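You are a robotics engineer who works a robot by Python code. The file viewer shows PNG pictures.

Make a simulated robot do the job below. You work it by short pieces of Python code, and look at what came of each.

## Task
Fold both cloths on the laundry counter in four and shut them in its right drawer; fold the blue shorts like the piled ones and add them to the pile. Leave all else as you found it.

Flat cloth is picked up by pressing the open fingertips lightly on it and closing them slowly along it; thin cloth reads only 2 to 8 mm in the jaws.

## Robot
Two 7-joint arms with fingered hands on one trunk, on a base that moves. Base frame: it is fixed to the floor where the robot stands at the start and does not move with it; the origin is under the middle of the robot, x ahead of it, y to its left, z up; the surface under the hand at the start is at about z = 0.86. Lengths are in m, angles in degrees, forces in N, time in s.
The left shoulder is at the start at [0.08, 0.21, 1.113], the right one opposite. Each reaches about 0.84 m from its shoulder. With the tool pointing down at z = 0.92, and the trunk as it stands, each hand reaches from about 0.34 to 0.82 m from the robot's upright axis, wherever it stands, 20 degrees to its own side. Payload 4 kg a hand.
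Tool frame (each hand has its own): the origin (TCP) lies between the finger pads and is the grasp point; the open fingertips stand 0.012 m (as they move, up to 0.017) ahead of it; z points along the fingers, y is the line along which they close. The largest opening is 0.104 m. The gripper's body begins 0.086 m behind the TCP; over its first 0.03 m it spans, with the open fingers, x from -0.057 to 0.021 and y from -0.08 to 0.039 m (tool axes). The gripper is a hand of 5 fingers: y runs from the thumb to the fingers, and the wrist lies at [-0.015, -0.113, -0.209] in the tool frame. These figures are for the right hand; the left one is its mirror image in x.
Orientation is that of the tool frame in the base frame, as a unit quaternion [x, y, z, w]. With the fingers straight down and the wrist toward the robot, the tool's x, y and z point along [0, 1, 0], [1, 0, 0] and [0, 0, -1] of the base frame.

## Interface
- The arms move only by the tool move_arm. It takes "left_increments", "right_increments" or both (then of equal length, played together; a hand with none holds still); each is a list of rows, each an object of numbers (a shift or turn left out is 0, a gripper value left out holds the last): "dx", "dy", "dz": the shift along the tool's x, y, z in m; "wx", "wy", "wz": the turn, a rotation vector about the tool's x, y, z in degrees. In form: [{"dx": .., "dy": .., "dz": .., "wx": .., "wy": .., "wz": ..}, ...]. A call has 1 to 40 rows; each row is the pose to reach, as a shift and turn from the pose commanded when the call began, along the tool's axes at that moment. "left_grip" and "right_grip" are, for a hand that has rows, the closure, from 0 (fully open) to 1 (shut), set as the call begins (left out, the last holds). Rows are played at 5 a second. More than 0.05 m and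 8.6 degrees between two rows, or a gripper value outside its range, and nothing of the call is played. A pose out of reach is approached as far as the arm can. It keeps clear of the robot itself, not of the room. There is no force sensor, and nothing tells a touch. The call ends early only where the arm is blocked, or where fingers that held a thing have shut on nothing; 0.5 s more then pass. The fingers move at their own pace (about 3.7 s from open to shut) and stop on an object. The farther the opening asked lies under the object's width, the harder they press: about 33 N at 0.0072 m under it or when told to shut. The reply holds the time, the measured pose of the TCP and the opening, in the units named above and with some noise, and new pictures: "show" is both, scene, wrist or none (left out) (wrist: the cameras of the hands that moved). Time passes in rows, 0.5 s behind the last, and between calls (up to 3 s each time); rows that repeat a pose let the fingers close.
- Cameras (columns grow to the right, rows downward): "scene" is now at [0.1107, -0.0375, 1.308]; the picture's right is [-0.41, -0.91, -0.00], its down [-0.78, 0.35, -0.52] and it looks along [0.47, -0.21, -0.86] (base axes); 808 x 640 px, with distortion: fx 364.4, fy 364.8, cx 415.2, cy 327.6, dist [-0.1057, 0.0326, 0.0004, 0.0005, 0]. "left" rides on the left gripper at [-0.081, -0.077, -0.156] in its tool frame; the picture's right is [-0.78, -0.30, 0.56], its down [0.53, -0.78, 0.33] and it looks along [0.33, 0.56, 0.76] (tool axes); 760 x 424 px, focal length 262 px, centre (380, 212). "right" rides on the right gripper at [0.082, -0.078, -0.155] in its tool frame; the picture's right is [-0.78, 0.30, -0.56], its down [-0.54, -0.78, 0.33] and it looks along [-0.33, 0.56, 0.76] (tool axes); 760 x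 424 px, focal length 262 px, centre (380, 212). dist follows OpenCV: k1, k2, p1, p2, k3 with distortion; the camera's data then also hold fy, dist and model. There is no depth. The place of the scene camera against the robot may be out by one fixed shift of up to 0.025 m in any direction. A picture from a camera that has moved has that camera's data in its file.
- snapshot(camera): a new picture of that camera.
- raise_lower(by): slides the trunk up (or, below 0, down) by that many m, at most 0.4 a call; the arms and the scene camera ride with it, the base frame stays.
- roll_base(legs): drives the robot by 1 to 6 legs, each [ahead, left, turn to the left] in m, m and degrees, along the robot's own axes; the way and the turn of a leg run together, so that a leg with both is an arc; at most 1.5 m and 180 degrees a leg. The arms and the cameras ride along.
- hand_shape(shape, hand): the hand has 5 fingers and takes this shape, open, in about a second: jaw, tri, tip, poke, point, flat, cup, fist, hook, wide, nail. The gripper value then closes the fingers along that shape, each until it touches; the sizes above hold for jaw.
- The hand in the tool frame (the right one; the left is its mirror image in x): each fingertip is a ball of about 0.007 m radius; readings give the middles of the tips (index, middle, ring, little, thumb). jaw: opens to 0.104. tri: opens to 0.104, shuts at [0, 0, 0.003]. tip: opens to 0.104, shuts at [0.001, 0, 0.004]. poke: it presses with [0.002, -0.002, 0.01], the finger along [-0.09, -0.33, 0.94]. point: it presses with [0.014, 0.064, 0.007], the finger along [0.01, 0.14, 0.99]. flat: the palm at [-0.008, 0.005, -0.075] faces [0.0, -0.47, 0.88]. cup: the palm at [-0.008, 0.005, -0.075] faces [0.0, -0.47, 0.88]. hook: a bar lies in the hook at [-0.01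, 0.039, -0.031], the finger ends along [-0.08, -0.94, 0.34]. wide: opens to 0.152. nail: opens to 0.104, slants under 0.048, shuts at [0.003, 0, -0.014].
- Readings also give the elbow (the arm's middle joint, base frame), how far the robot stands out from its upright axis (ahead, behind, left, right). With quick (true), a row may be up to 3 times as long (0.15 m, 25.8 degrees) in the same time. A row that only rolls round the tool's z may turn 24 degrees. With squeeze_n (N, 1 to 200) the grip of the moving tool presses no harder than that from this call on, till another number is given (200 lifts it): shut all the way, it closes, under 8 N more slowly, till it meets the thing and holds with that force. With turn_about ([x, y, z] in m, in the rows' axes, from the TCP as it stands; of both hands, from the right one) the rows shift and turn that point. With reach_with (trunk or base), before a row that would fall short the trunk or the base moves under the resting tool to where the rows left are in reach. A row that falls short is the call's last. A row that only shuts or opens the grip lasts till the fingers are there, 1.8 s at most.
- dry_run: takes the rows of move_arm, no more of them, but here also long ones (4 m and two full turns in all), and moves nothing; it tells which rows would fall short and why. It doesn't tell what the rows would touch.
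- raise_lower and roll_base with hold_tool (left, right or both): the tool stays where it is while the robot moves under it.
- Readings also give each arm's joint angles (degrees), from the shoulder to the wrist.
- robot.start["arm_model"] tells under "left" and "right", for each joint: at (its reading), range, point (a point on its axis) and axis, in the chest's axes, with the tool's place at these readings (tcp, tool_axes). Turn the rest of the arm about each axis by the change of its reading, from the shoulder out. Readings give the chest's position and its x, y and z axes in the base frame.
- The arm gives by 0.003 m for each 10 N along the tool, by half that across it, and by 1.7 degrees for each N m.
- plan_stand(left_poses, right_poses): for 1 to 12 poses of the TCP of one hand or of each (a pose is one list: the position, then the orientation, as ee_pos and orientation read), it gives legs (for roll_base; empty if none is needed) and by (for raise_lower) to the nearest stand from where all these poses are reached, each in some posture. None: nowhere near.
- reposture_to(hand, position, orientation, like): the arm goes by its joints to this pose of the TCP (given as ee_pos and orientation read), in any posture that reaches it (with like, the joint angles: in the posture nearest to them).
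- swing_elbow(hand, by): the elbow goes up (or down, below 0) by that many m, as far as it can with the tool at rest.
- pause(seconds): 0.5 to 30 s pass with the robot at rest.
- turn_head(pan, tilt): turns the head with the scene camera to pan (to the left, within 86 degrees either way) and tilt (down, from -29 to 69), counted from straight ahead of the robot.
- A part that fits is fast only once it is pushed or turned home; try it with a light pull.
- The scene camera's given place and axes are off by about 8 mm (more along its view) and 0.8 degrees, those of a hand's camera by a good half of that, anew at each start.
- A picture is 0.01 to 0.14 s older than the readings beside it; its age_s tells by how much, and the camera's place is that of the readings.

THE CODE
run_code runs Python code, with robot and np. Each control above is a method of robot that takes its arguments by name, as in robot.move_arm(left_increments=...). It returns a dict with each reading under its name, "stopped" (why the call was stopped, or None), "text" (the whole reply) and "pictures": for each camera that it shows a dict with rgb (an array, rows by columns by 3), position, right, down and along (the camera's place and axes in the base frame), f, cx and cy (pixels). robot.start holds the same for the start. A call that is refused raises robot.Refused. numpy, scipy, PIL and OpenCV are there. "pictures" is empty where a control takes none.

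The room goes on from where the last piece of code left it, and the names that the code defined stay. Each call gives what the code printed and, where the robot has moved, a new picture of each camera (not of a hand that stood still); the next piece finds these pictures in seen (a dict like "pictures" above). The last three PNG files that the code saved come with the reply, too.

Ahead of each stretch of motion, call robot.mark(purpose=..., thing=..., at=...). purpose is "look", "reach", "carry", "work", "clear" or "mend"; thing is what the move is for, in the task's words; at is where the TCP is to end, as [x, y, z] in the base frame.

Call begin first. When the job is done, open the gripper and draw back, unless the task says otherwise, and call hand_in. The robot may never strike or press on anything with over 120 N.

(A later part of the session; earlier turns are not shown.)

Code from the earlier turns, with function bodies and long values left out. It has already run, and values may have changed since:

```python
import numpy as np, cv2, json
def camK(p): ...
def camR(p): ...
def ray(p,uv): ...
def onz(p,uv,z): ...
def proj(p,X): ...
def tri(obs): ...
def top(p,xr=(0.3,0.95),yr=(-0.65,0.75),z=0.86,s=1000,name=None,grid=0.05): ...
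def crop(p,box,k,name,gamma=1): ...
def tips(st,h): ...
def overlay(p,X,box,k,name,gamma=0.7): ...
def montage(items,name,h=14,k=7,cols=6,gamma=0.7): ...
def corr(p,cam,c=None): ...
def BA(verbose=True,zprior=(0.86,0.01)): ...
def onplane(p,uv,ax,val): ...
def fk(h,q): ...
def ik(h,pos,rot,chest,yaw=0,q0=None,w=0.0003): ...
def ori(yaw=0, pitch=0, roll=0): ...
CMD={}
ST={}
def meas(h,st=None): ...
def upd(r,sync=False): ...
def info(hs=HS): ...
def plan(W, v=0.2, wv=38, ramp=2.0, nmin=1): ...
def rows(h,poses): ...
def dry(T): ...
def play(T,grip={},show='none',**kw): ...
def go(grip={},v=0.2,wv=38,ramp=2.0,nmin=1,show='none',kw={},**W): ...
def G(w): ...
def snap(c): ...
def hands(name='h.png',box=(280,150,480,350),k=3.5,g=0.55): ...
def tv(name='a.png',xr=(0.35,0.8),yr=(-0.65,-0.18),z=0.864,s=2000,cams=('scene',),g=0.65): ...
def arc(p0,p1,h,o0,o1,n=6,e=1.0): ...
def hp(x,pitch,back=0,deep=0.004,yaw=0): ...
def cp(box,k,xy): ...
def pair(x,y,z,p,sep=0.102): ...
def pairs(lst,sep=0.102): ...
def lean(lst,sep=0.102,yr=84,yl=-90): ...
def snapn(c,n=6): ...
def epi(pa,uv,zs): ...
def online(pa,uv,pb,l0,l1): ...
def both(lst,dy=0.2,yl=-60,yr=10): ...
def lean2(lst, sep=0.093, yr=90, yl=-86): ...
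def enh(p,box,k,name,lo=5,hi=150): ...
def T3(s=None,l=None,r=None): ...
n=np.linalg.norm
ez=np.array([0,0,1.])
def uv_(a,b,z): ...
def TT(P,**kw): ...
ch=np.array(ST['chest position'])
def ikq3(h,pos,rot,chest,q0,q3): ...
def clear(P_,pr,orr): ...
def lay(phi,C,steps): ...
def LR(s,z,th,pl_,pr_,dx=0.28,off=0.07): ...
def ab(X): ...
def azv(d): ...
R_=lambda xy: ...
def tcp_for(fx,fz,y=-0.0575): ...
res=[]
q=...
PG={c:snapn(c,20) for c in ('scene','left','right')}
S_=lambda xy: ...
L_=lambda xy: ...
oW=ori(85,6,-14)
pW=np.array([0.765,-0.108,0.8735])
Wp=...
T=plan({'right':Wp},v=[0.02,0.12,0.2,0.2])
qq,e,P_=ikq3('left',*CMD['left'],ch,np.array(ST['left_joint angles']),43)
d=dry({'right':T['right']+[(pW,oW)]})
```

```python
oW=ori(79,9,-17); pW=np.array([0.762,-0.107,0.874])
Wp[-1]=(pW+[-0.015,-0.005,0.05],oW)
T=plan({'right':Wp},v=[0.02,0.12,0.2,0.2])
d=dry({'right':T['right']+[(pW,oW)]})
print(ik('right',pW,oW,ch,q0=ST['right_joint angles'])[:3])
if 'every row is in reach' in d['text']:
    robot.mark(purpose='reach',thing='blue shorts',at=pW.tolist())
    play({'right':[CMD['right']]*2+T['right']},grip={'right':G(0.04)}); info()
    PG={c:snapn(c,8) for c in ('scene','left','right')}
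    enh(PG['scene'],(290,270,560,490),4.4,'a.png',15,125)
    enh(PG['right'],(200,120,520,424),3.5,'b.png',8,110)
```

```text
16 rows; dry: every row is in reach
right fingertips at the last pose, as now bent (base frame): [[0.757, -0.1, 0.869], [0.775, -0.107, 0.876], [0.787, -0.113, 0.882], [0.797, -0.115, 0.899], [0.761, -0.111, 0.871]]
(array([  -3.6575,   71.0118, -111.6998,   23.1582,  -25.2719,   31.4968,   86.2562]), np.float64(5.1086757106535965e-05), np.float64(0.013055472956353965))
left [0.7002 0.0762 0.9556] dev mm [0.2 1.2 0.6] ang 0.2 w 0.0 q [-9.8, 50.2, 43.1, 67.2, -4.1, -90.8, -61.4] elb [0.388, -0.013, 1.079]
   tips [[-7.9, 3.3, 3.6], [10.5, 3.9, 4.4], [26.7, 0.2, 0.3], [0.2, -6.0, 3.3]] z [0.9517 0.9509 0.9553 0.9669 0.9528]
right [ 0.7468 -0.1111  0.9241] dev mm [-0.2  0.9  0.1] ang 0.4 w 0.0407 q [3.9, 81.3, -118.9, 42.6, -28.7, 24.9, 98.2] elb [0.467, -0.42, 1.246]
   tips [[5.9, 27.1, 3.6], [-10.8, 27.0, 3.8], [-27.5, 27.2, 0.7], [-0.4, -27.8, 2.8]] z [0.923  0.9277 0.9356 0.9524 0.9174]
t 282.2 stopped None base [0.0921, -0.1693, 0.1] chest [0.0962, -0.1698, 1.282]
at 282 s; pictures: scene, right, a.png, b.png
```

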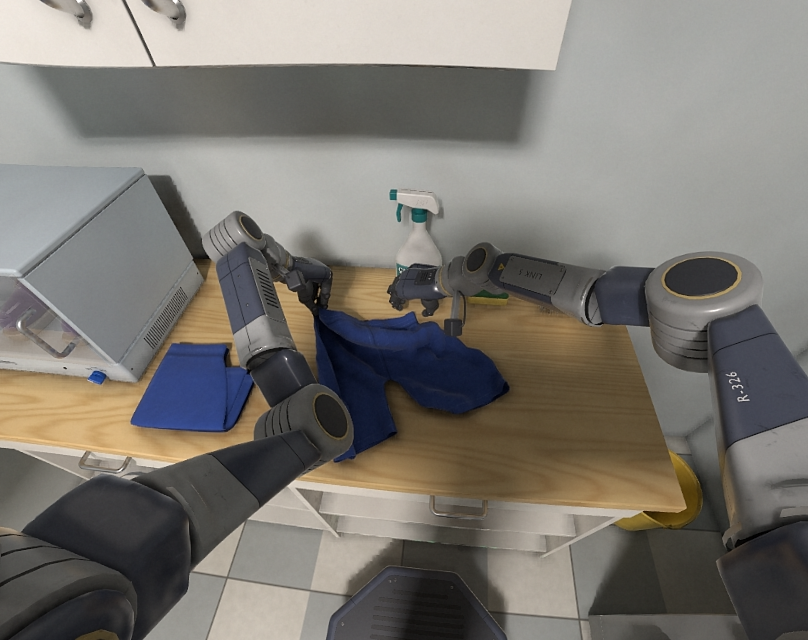

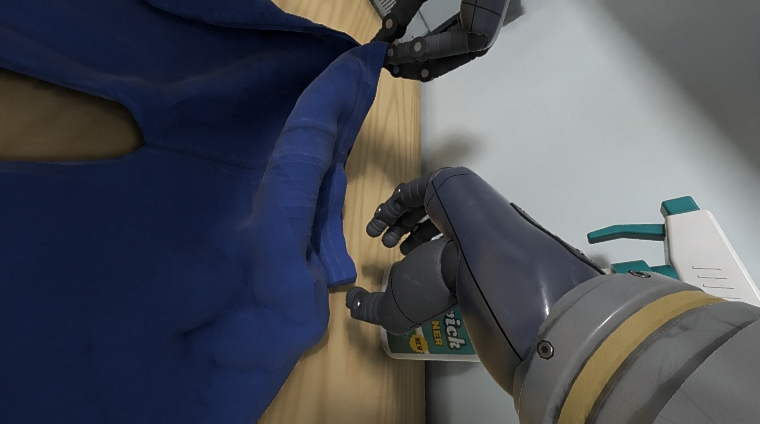

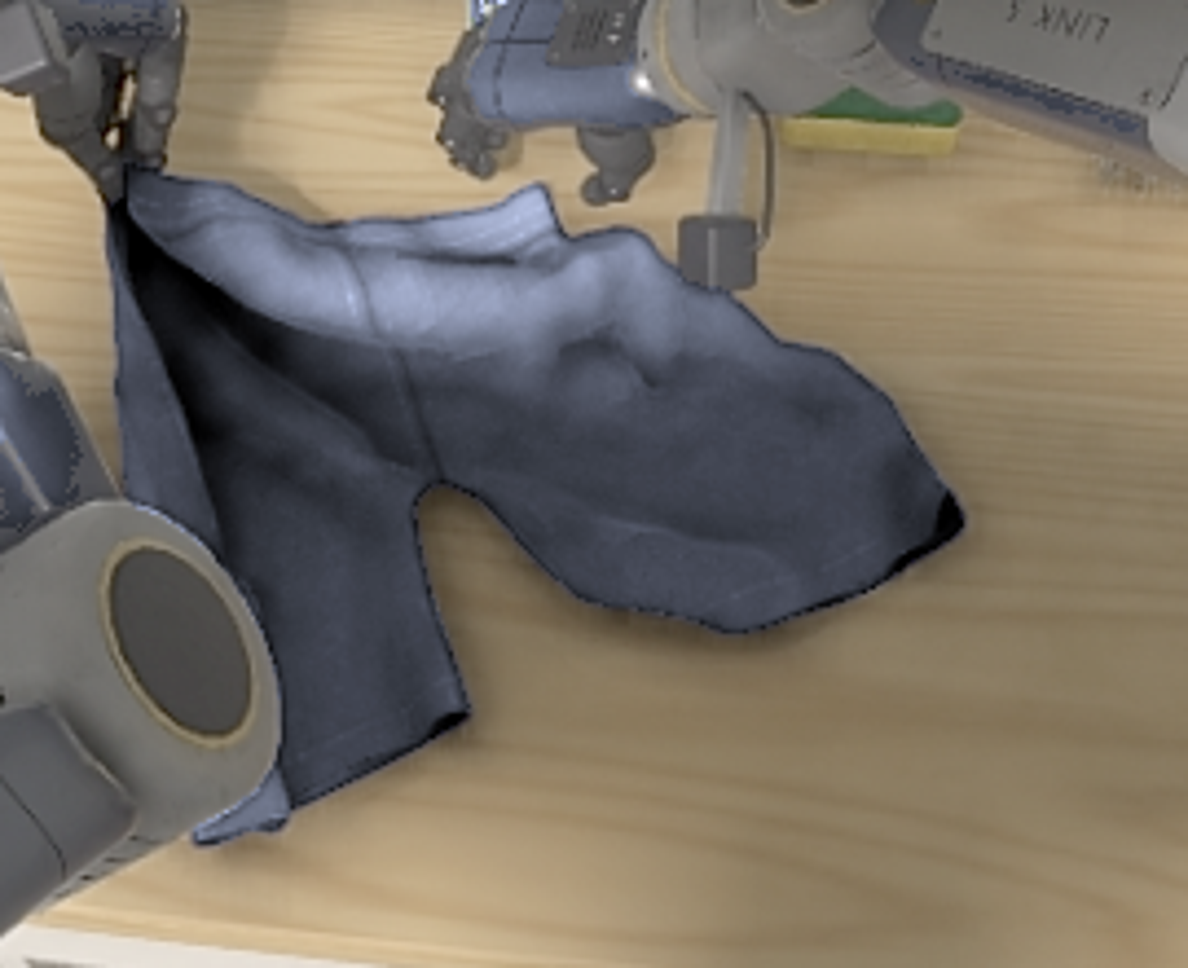

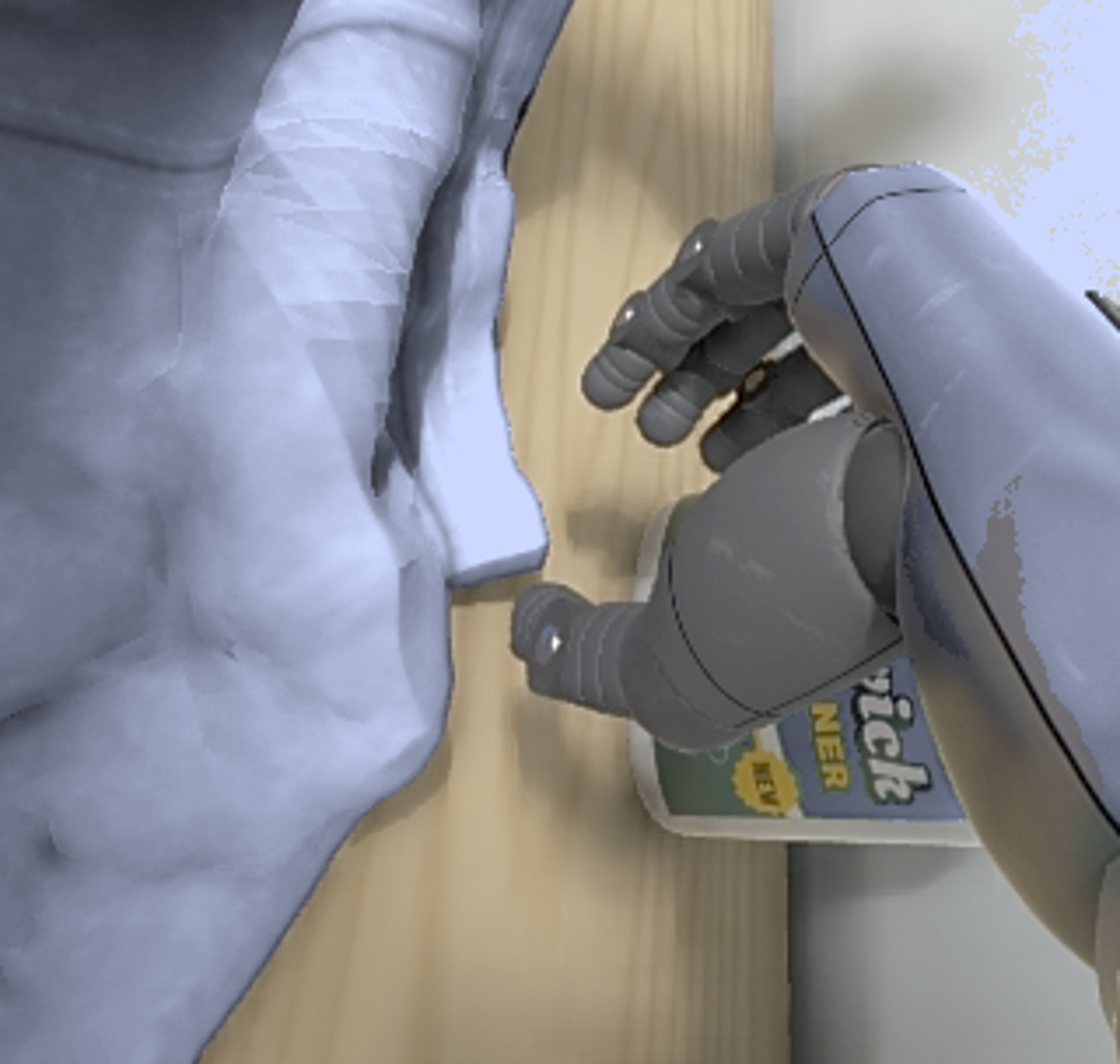

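```python
R_=lambda xy:((200,120),3.5,xy); S_=lambda xy:((290,270),4.4,xy)
print(TT(PG,scene=S_((543,185)),right=R_((547,545)),left=((0,0),1,(434,87))))
print(TT(PG,scene=S_((560,228)),right=R_((450,575))))
print(TT(PG,scene=S_((630,230)),right=R_((448,700))))
for xy in [(500,400),(420,400),(510,190),(545,570),(450,590)]: print(xy,onz(PG['right'],cp((200,120),3.5,xy),0.872).round(3))
top(PG['scene'],xr=(0.38,0.88),yr=(-0.45,0.22),z=0.866,s=1600,name='a.png');
```

```text
(array([ 0.777, -0.107,  0.883]), array([2.4, 1.8, 0.9]))
(array([ 0.75 , -0.121,  0.88 ]), array([0.6, 0.6]))
(array([ 0.714, -0.157,  0.924]), array([0.2, 0.2]))
(500, 400) [ 0.763 -0.067  0.872]
(420, 400) [ 0.736 -0.079  0.872]
(510, 190) [0.753 0.002 0.872]
(545, 570) [ 0.789 -0.107  0.872]
(450, 590) [ 0.757 -0.121  0.872]
at 282 s; pictures: a.png
```

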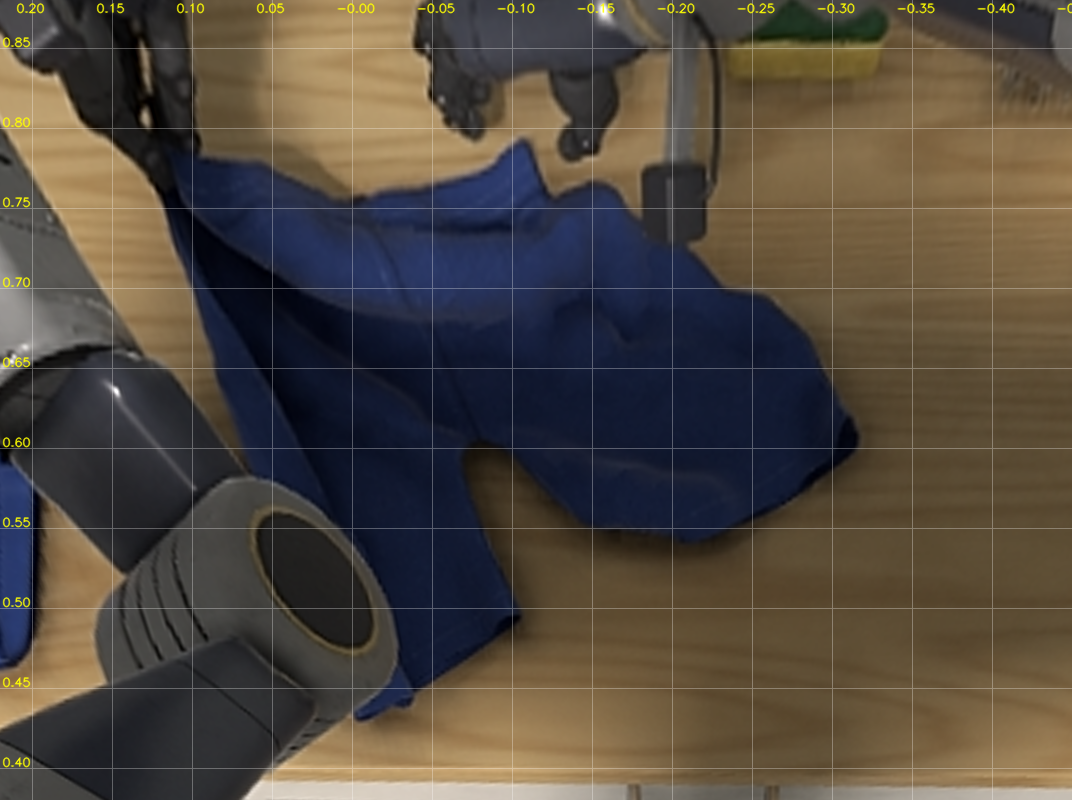

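```python
pW=np.array([0.761,-0.107,0.874])
T=plan({'right':[(pW+[0,-0.002,0.02],oW),(pW,oW)]},v=[0.09,0.05])
d=dry(T)
if 'every row is in reach' in d['text']:
    play(T); info(['right'])
    crop(snapn('right',4),(280,170,480,350),5,'a.png',0.5)
```

```text
6 rows; dry: every row is in reach
right fingertips at the last pose, as now bent (base frame): [[0.761, -0.078, 0.873], [0.777, -0.082, 0.878], [0.792, -0.086, 0.886], [0.801, -0.089, 0.903], [0.756, -0.133, 0.867]]
right [ 0.7609 -0.1063  0.8762] dev mm [-0.1  0.7  2.2] ang 0.5 w 0.041 q [-3.0, 72.0, -112.3, 25.6, -27.0, 30.2, 88.2] elb [0.459, -0.385, 1.197]
   tips [[5.9, 27.1, 3.6], [-10.8, 27.0, 3.8], [-27.5, 27.2, 0.7], [-0.6, -28.1, 3.1]] z [0.8751 0.8798 0.8877 0.9044 0.8693]
t 283.8 stopped None base [0.092, -0.1693, 0.1] chest [0.095, -0.1698, 1.2821]
at 284 s; pictures: scene, right, a.png
```

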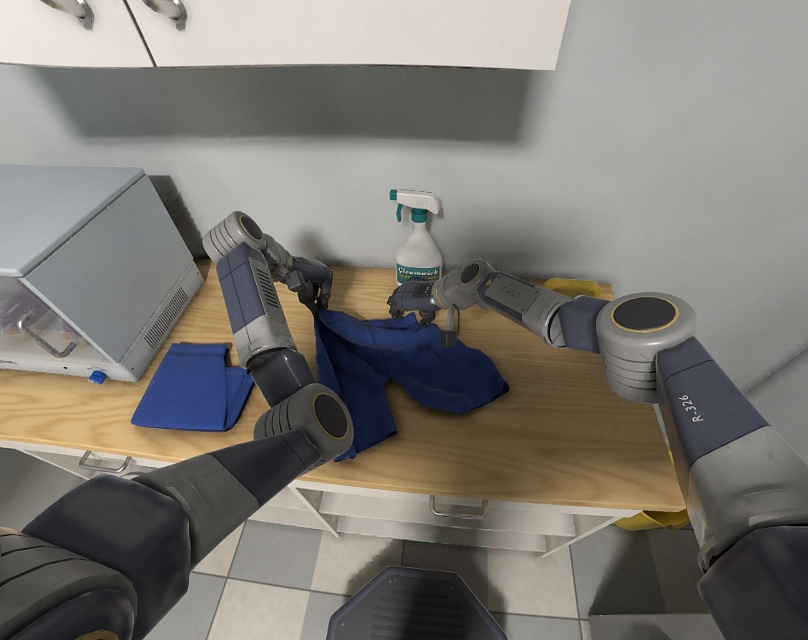

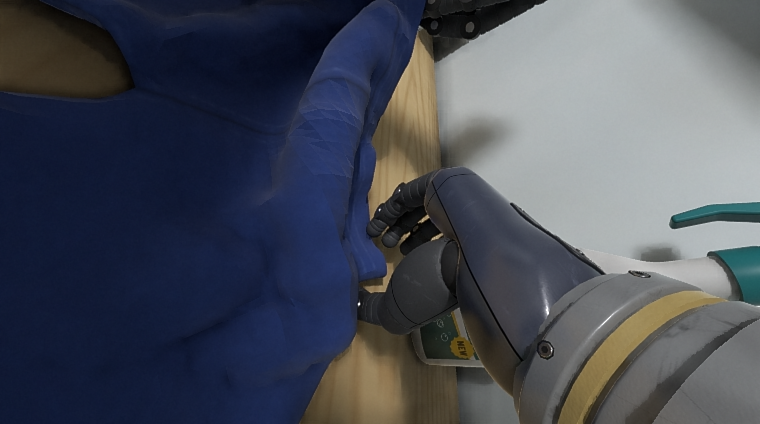

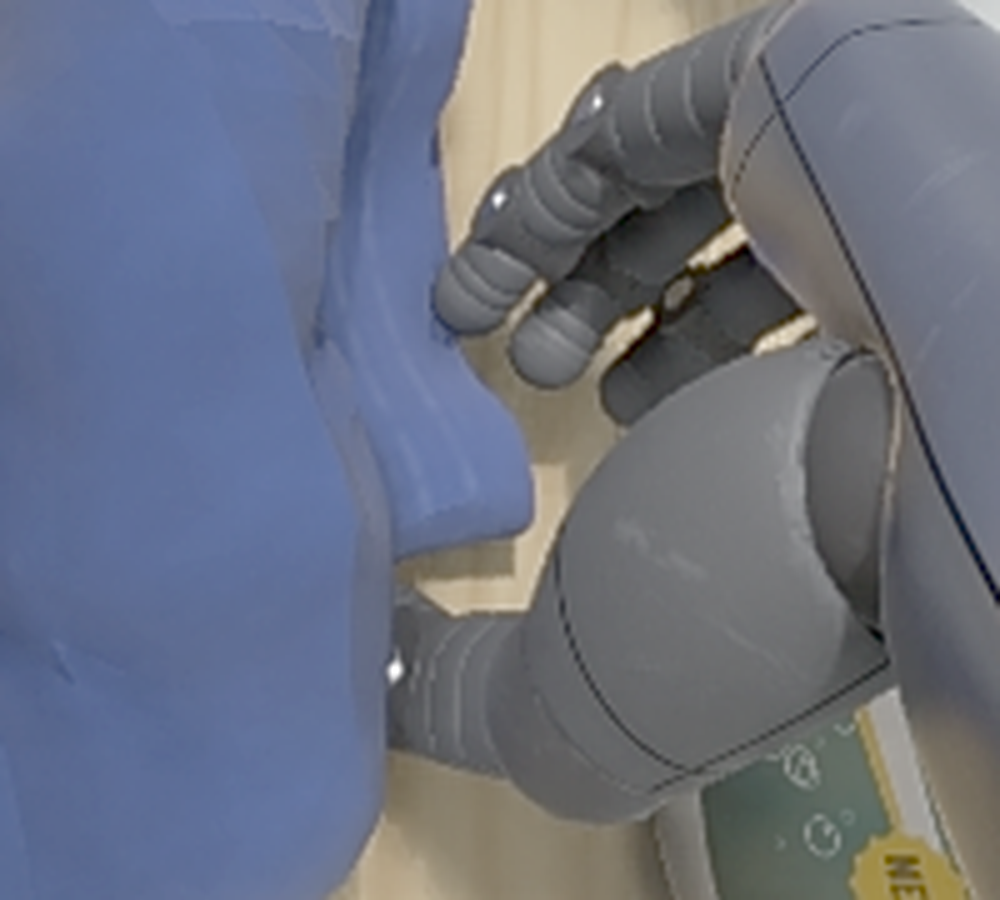

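```python
p2=pW+np.array([-0.004,0.003,0.0005])
play({'right':[(pW+(p2-pW)*min(1,(i+1)/3),oW) for i in range(7)]},grip={'right':1}); info(['right'])
crop(snapn('right',4),(280,170,480,350),5,'a.png',0.5)
crop(snapn('left',4),(380,0,560,160),5,'b.png',0.5)
```

```text
right [ 0.7566 -0.1024  0.8747] dev mm [-0.4  1.6  0.2] ang 0.1 w 0.0 q [-2.5, 72.0, -112.5, 27.4, -27.1, 29.0, 88.7] elb [0.459, -0.388, 1.197]
   tips [[6.3, 8.3, 5.1], [-10.9, 3.6, 4.8], [-28.4, 0.1, 1.4], [-0.2, -11.1, 4.1]] z [0.8694 0.8739 0.8816 0.8999 0.8692]
t 285.6 stopped None base [0.0921, -0.1693, 0.2] chest [0.0959, -0.1697, 1.282]
at 286 s; pictures: scene, right, a.png, b.png
```

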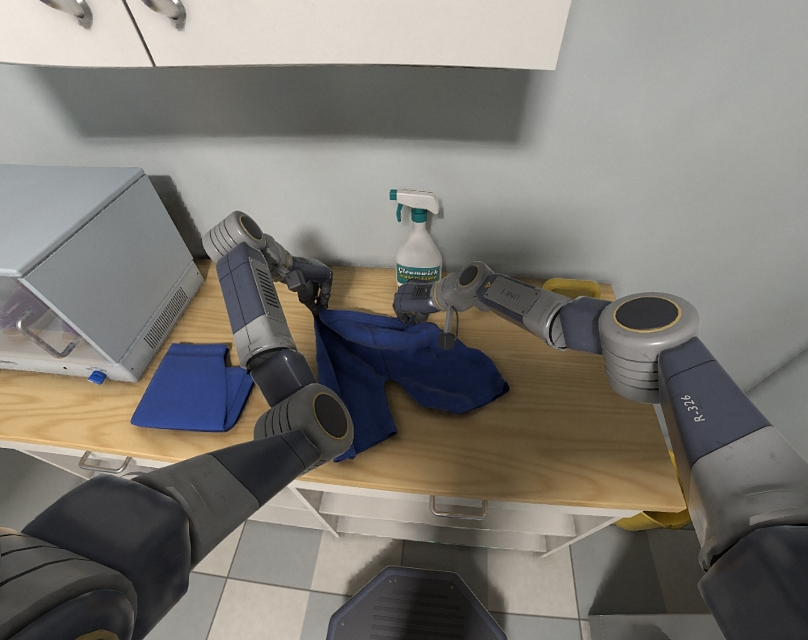

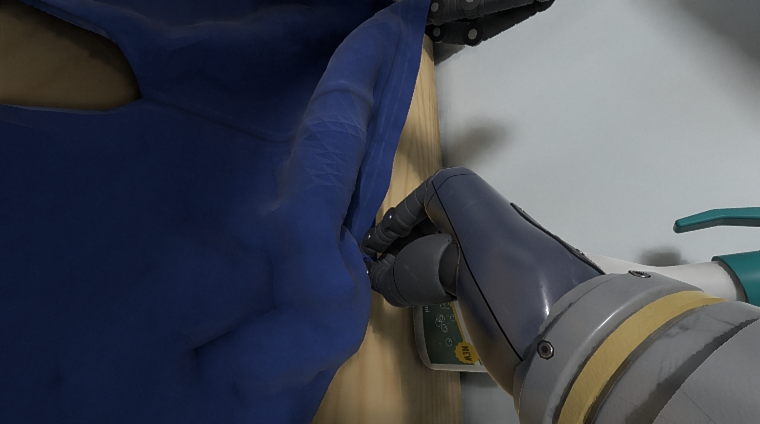

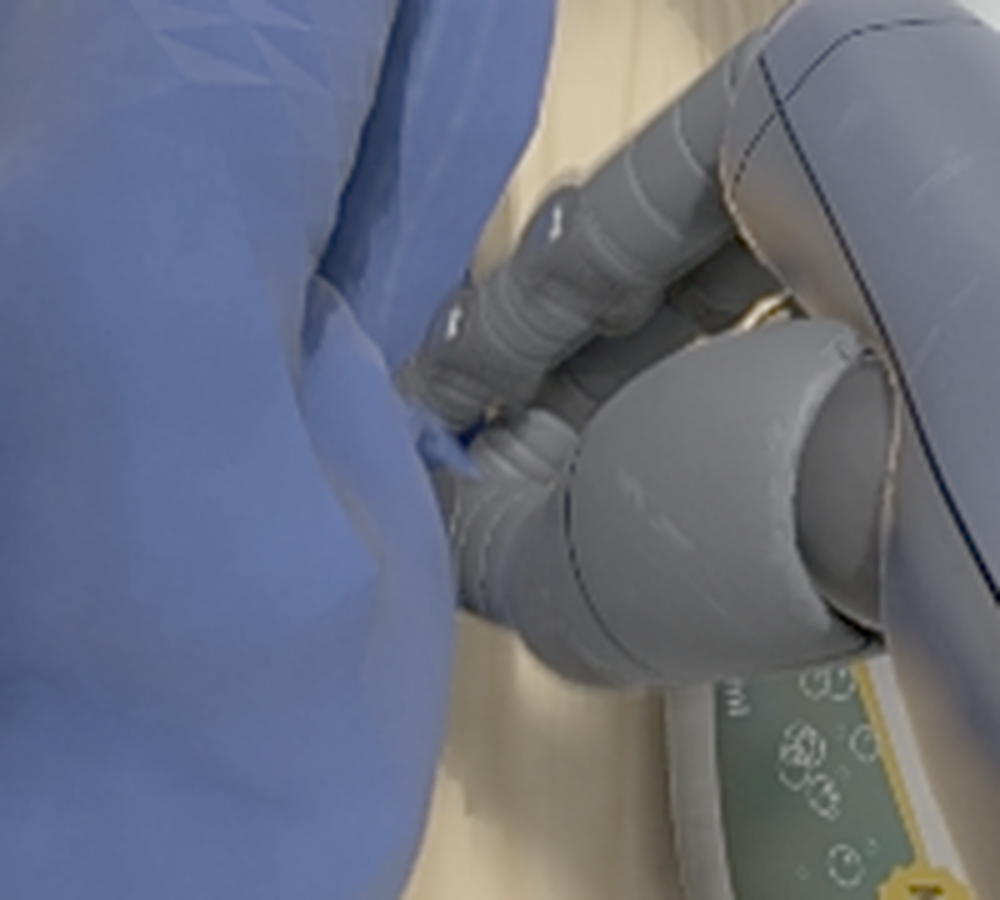

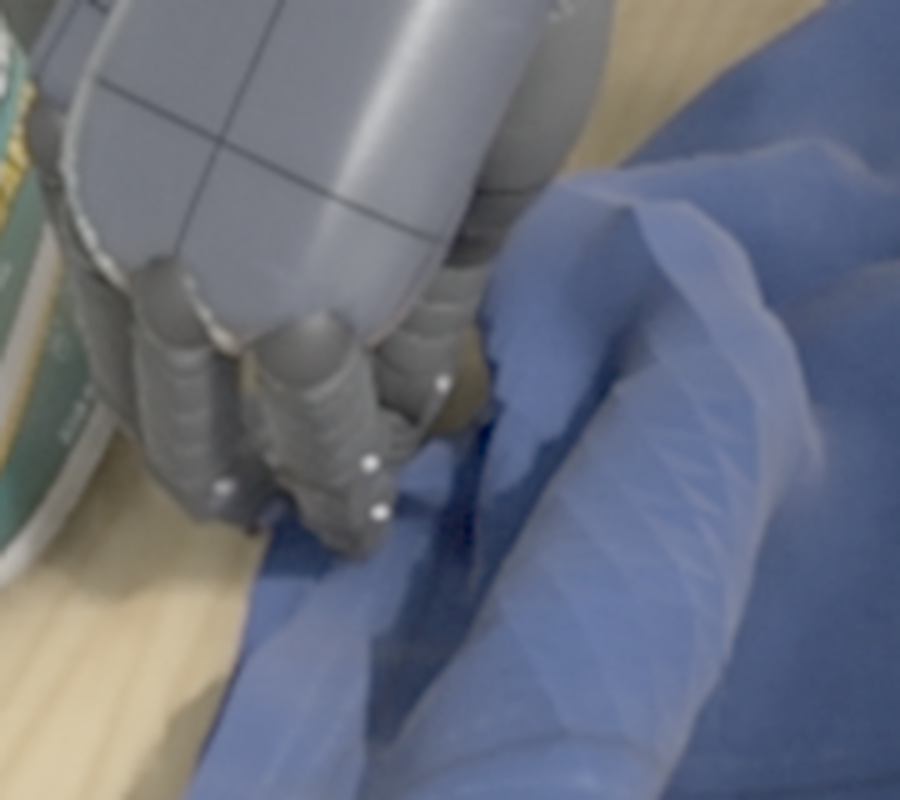

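```python
def band(c,az,tilt=0,d=0.204):
    v_=azv(az+90)*np.cos(np.radians(tilt))+ez*np.sin(np.radians(tilt)); c=np.array(c,float); return c+v_*d/2,c-v_*d/2
B=[band((0.72,-0.02,0.96),17,12),band((0.62,-0.09,1.10),10,3),band((0.50,-0.15,1.19),4),band((0.45,-0.17,1.205),2)]
oLs=[ori(-40,0),ori(-55,12),ori(-70,20),ori(-75,22)]; oRs=[ori(82,12,-15),ori(86,20,-8),ori(90,25,0),ori(92,27,0)]
T=plan({'left':[(b[0],o_) for b,o_ in zip(B,oLs)],'right':[(b[1],o_) for b,o_ in zip(B,oRs)]},v=0.17)
print([round(float(n(a[0]-b[0])),3) for a,b in zip(T['left'],T['right'])])
q=np.array(ST['left_joint angles'])
for p,o_ in T['left'][::3]+T['left'][-1:]:
    q,e,P_=ikq3('left',p,o_,ch,q,44); print(q.round(),round(e,4),P_[3].round(2),P_[5].round(3))
d=dry(T)
```

```text
[0.203, 0.202, 0.204, 0.207, 0.208, 0.208, 0.206, 0.205, 0.204, 0.204, 0.204, 0.204, 0.204, 0.204, 0.204, 0.204, 0.204]
[-10.  51.  44.  66.  -4. -91. -63.] 0.0 [ 0.39 -0.01  1.08] [0.629 0.144 1.175]
[  -9.   51.   44.   74.    4. -100.  -69.] 0.0 [ 0.39 -0.01  1.08] [0.603 0.166 1.206]
[  -8.   48.   36.   88.   18. -113.  -63.] 0.0003 [ 0.38 -0.    1.07] [0.56  0.156 1.254]
[  15.   43.    2.  100.   52. -113.  -40.] 0.0006 [0.36 0.09 1.05] [0.513 0.143 1.298]
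[  25.   46.  -10.  110.   73. -113.  -27.] 0.0003 [0.35 0.13 1.06] [0.467 0.131 1.336]
[  27.   47.  -11.  120.   87. -113.  -16.] 0.0002 [0.35 0.14 1.06] [0.418 0.115 1.355]
[  27.   47.  -11.  121.   89. -113.  -15.] 0.0002 [0.35 0.14 1.06] [0.413 0.114 1.356]
17 rows; dry: every row is in reach
left fingertips at the last pose, as now bent (base frame): [[0.439, -0.073, 1.203], [0.458, -0.069, 1.202], [0.472, -0.06, 1.205], [0.486, -0.053, 1.217], [0.446, -0.062, 1.2]]
right fingertips at the last pose, as now bent (base frame): [[0.445, -0.265, 1.203], [0.464, -0.265, 1.201], [0.481, -0.27, 1.204], [0.495, -0.274, 1.217], [0.453, -0.277, 1.198]]
at 286 s; pictures: scene
```

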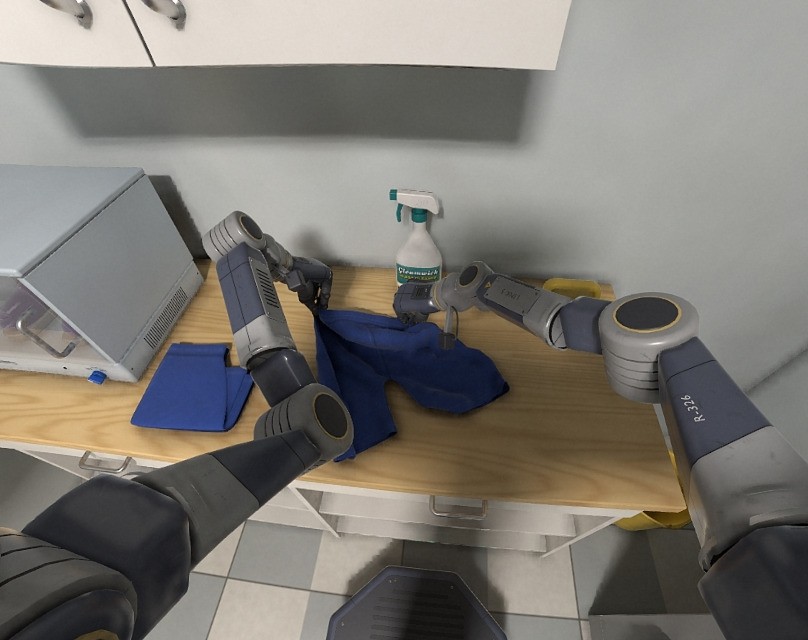

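```python
B=[band((0.72,-0.02,0.96),17,12,0.200),band((0.62,-0.09,1.10),10,3,0.202),band((0.51,-0.15,1.185),4),band((0.455,-0.17,1.205),2)]
oLs=[ori(-40,4),ori(-54,22),ori(-66,36),ori(-70,40)]
T=plan({'left':[(b[0],o_) for b,o_ in zip(B,oLs)],'right':[(b[1],o_) for b,o_ in zip(B,oRs)]},v=0.16)
print([round(float(n(a[0]-b[0])),3) for a,b in zip(T['left'],T['right'])])
q=np.array(ST['left_joint angles'])
for p,o_ in T['left'][::3]+T['left'][-1:]:
    q,e,P_=ikq3('left',p,o_,ch,q,44); print(q.round(),round(e,4),P_[3].round(2),P_[5].round(3))
d=dry(T)
if 'every row is in reach' in d['text']:
    robot.mark(purpose='work',thing='blue shorts',at=B[-1][0].round(3).tolist())
    play(T); info()
    PG={c:snapn(c,4) for c in ('scene','left','right')}
    enh(PG['scene'],(300,260,600,520),4,'a.png',10,125)
```

```text
[0.203, 0.2, 0.2, 0.202, 0.203, 0.203, 0.202, 0.202, 0.202, 0.202, 0.203, 0.203, 0.203, 0.204, 0.204, 0.204, 0.204, 0.204]
[-10.  50.  44.  67.  -4. -91. -63.] 0.0 [ 0.39 -0.01  1.08] [0.628 0.145 1.174]
[ -8.  48.  44.  75.  10. -98. -69.] 0.0 [ 0.38 -0.    1.07] [0.593 0.174 1.191]
[  -9.   46.   44.   88.   21. -110.  -66.] 0.0 [ 0.37 -0.01  1.06] [0.55  0.174 1.227]
[  -0.   39.   28.  100.   45. -113.  -52.] 0.0003 [0.35 0.03 1.04] [0.503 0.166 1.259]
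[   8.   36.   19.  110.   65. -113.  -40.] 0.0003 [0.33 0.05 1.03] [0.46 0.16 1.28]
[   9.   33.   19.  121.   80. -113.  -30.] 0.0003 [0.32 0.06 1.02] [0.409 0.149 1.29 ]
[   9.   31.   19.  125.   85. -113.  -26.] 0.0003 [0.31 0.05 1.02] [0.39  0.145 1.292]
18 rows; dry: every row is in reach
left fingertips at the last pose, as now bent (base frame): [[0.445, -0.074, 1.204], [0.463, -0.069, 1.204], [0.476, -0.058, 1.206], [0.488, -0.046, 1.215], [0.451, -0.064, 1.199]]
right fingertips at the last pose, as now bent (base frame): [[0.45, -0.265, 1.203], [0.469, -0.265, 1.201], [0.486, -0.27, 1.204], [0.5, -0.274, 1.217], [0.458, -0.277, 1.198]]
left [ 0.4507 -0.0667  1.2053] dev mm [-0.7  1.4  0.3] ang 0.1 w 0.0 q [22.2, 29.9, 5.4, 125.4, 89.2, -107.0, -25.5] elb [0.296, 0.087, 1.013]
   tips [[-7.1, 3.0, 4.2], [10.5, 3.9, 4.4], [26.7, 0.2, 0.3], [0.2, -6.0, 3.3]] z [1.204  1.2044 1.2052 1.2146 1.1989]
right [ 0.4583 -0.272   1.2052] dev mm [-0.3 -0.1  0.2] ang 0.4 w 0.0 q [69.9, 100.2, -84.3, 107.3, -21.3, 59.6, 109.9] elb [0.252, -0.665, 1.334]
   tips [[6.7, 5.9, 5.4], [-11.6, 3.3, 5.6], [-28.4, 0.1, 1.4], [1.3, -7.0, 3.6]] z [1.203  1.2017 1.2041 1.2163 1.1988]
t 290.9 stopped None base [0.0921, -0.1693, 0.1] chest [0.0944, -0.1708, 1.2831]
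at 292 s; pictures: scene, right, left, a.png
```

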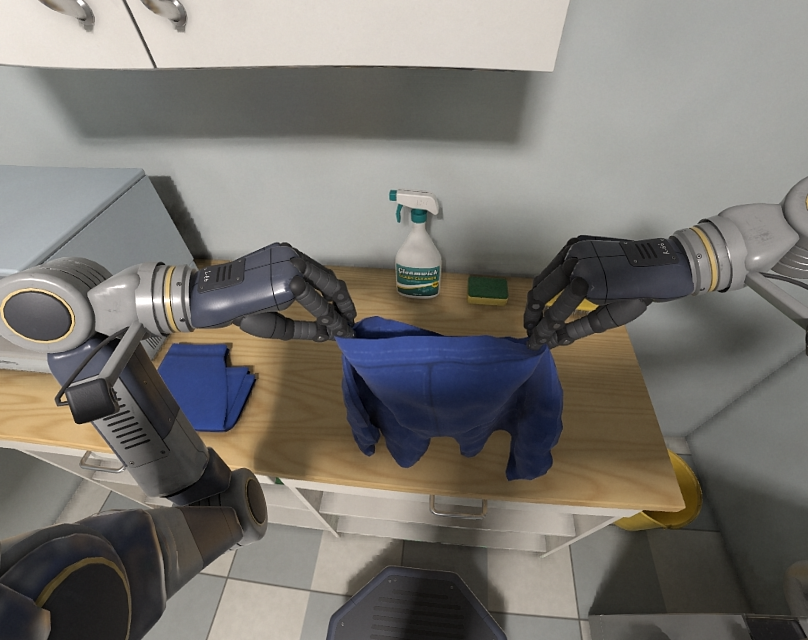

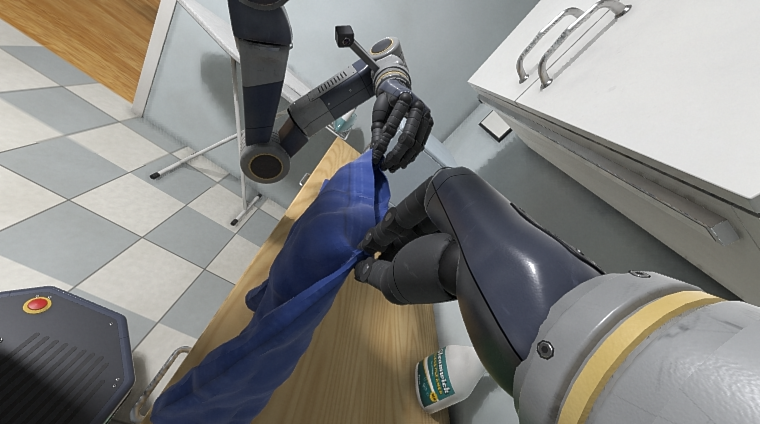

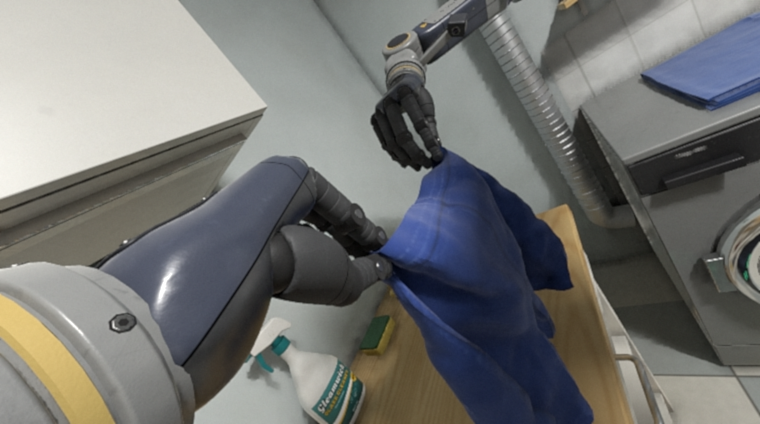

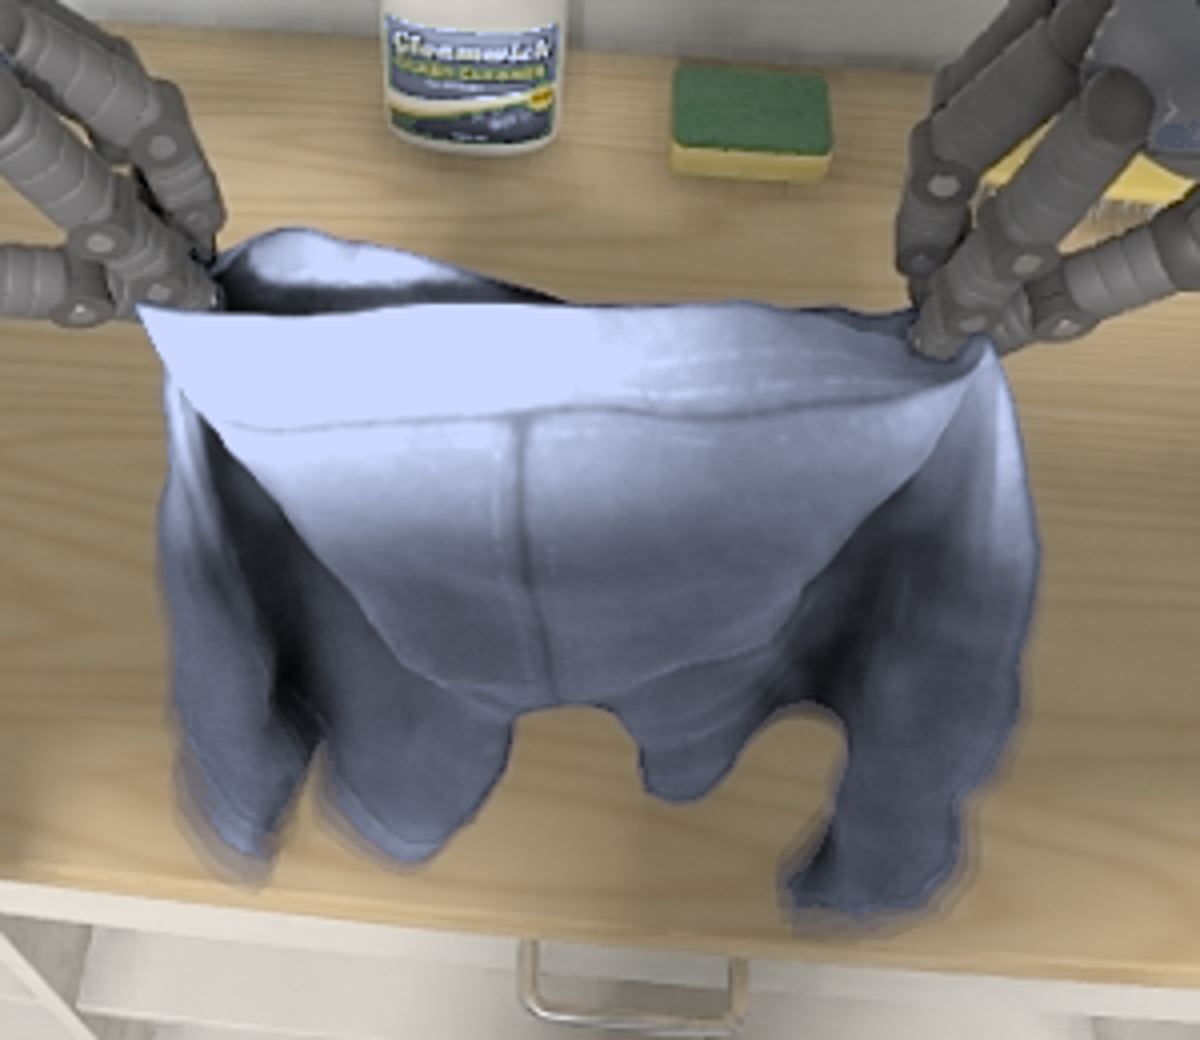

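```python
PG={c:snapn(c,8) for c in ('scene','left','right')}
enh(PG['left'],(370,130,640,424),3.6,'a.png',10,130)
crop(PG['left'],(630,0,760,120),8,'b.png',0.7)
enh(PG['scene'],(330,300,580,495),4.6,'c.png',10,150)
```

```text
at 296 s; pictures: a.png, b.png, c.png
```

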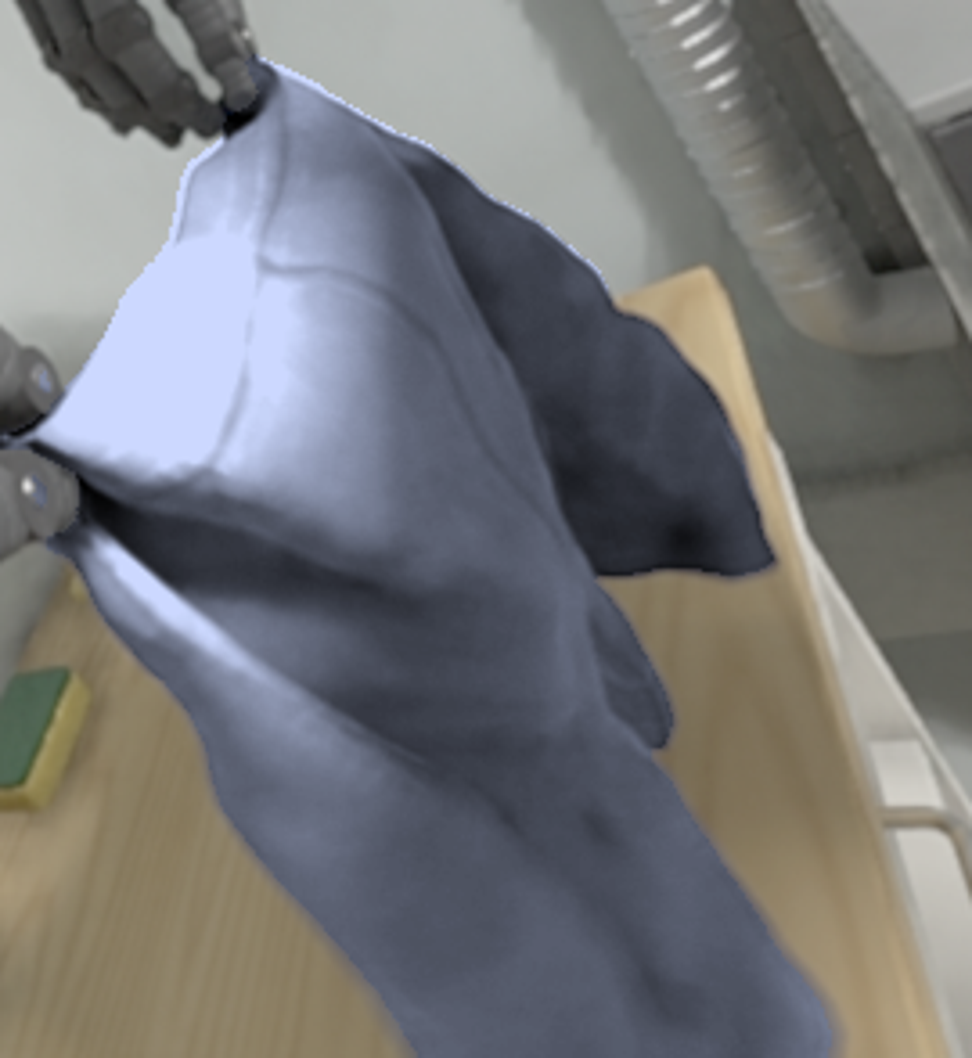

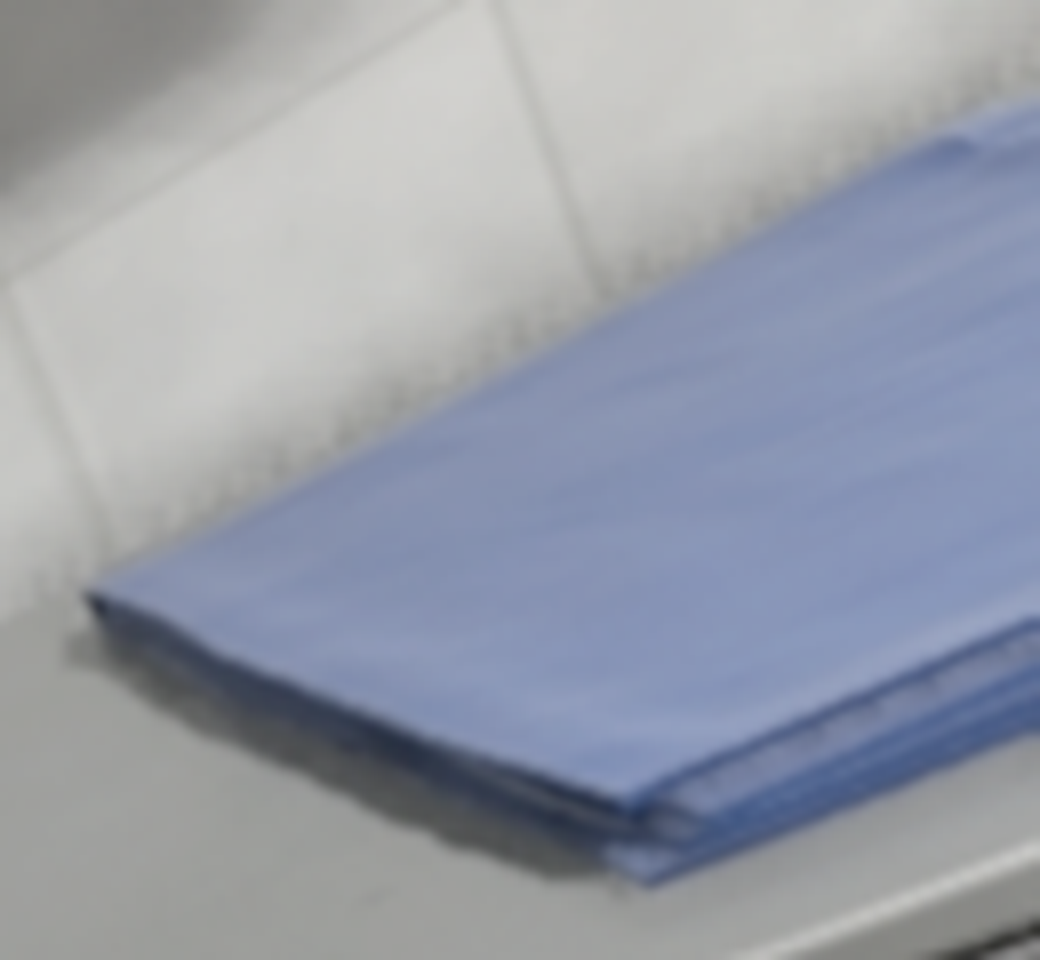

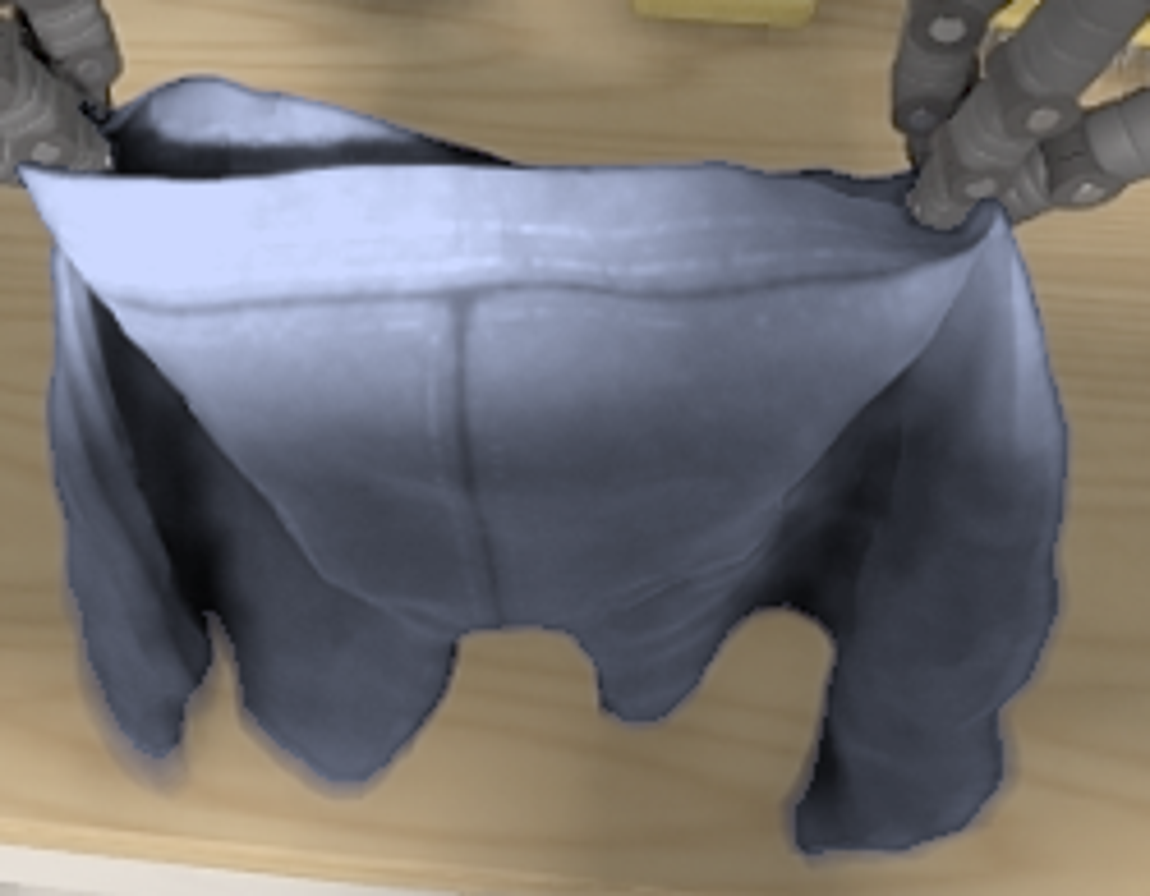

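```python
S_=lambda xy:((330,300),4.6,xy); L_=lambda xy:((370,130),3.6,xy)
for nm,kw in {'wing tip':dict(scene=S_((805,850)),left=L_((772,562))),'inner R':dict(scene=S_((635,720)),left=L_((665,745))),'valley R':dict(scene=S_((785,607)),left=L_((600,574))),'inner L':dict(scene=S_((350,780)),left=L_((832,1040))),'junction':dict(scene=S_((462,297)),left=L_((262,265)))}.items():
    X,e=TT(PG,**kw); print(nm,X,e)
```

```text
wing tip [ 0.395 -0.284  0.923] [2.9 2.9]
inner R [ 0.451 -0.232  0.888] [0.3 0.3]
valley R [ 0.46  -0.275  0.948] [12.2 12.2]
inner L [ 0.418 -0.13   0.889] [2.1 2.1]
junction [ 0.432 -0.16   1.184] [0.1 0.1]
at 296 s; pictures: none, as the robot has not moved
```

```python
B=[band((0.465,-0.172,1.175),2),band((0.545,-0.178,1.105),1),band((0.655,-0.175,0.995),1),band((0.725,-0.165,0.925),2),band((0.755,-0.145,0.893),2)]
oLs=[ori(-69,38),ori(-62,30),ori(-52,18),ori(-44,10),ori(-40,6)]; oRs=[ori(90,26,0),ori(86,24,0),ori(78,20,-2),ori(72,16,-4),ori(70,15,-5)]
T=plan({'left':[(b[0],o_) for b,o_ in zip(B,oLs)],'right':[(b[1],o_) for b,o_ in zip(B,oRs)]},v=0.16)
d=dry(T)
if 'every row is in reach' in d['text']:
    robot.mark(purpose='work',thing='blue shorts',at=B[-1][0].round(3).tolist())
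    play(T); info()
    PG={c:snapn(c,6) for c in ('scene','left','right')}
    enh(PG['scene'],(310,290,570,490),4.6,'a.png',10,125)
    top(PG['scene'],xr=(0.38,0.88),yr=(-0.45,0.15),z=0.866,s=1800,name='b.png')
```

```text
16 rows; dry: every row is in reach
left fingertips at the last pose, as now bent (base frame): [[0.75, -0.05, 0.89], [0.762, -0.037, 0.889], [0.769, -0.022, 0.894], [0.778, -0.01, 0.906], [0.748, -0.038, 0.89]]
right fingertips at the last pose, as now bent (base frame): [[0.754, -0.237, 0.89], [0.771, -0.247, 0.891], [0.784, -0.256, 0.895], [0.795, -0.263, 0.909], [0.755, -0.252, 0.888]]
left [ 0.7508 -0.0423  0.8938] dev mm [-0.6  0.8  0.8] ang 0.2 w 0.0 q [8.3, 42.2, -12.6, 53.3, 37.0, -61.6, -44.4] elb [0.357, 0.07, 1.048]
   tips [[-7.1, 3.0, 4.2], [10.5, 3.9, 4.4], [26.7, 0.2, 0.3], [0.2, -6.0, 3.3]] z [0.8899 0.8898 0.8935 0.9052 0.8899]
right [ 0.7584 -0.2468  0.8933] dev mm [-0.2  0.1  0.3] ang 0.4 w 0.0 q [18.1, 69.8, -100.2, 30.7, -33.6, 45.8, 88.3] elb [0.433, -0.488, 1.183]
   tips [[6.7, 5.9, 5.4], [-11.6, 3.3, 5.6], [-28.4, 0.1, 1.4], [1.3, -7.0, 3.6]] z [0.889  0.8897 0.8944 0.9085 0.8879]
t 302.7 stopped None base [0.092, -0.1693, 0.1] chest [0.096, -0.1706, 1.2829]
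at 303 s; pictures: scene, right, left, a.png, b.png
```

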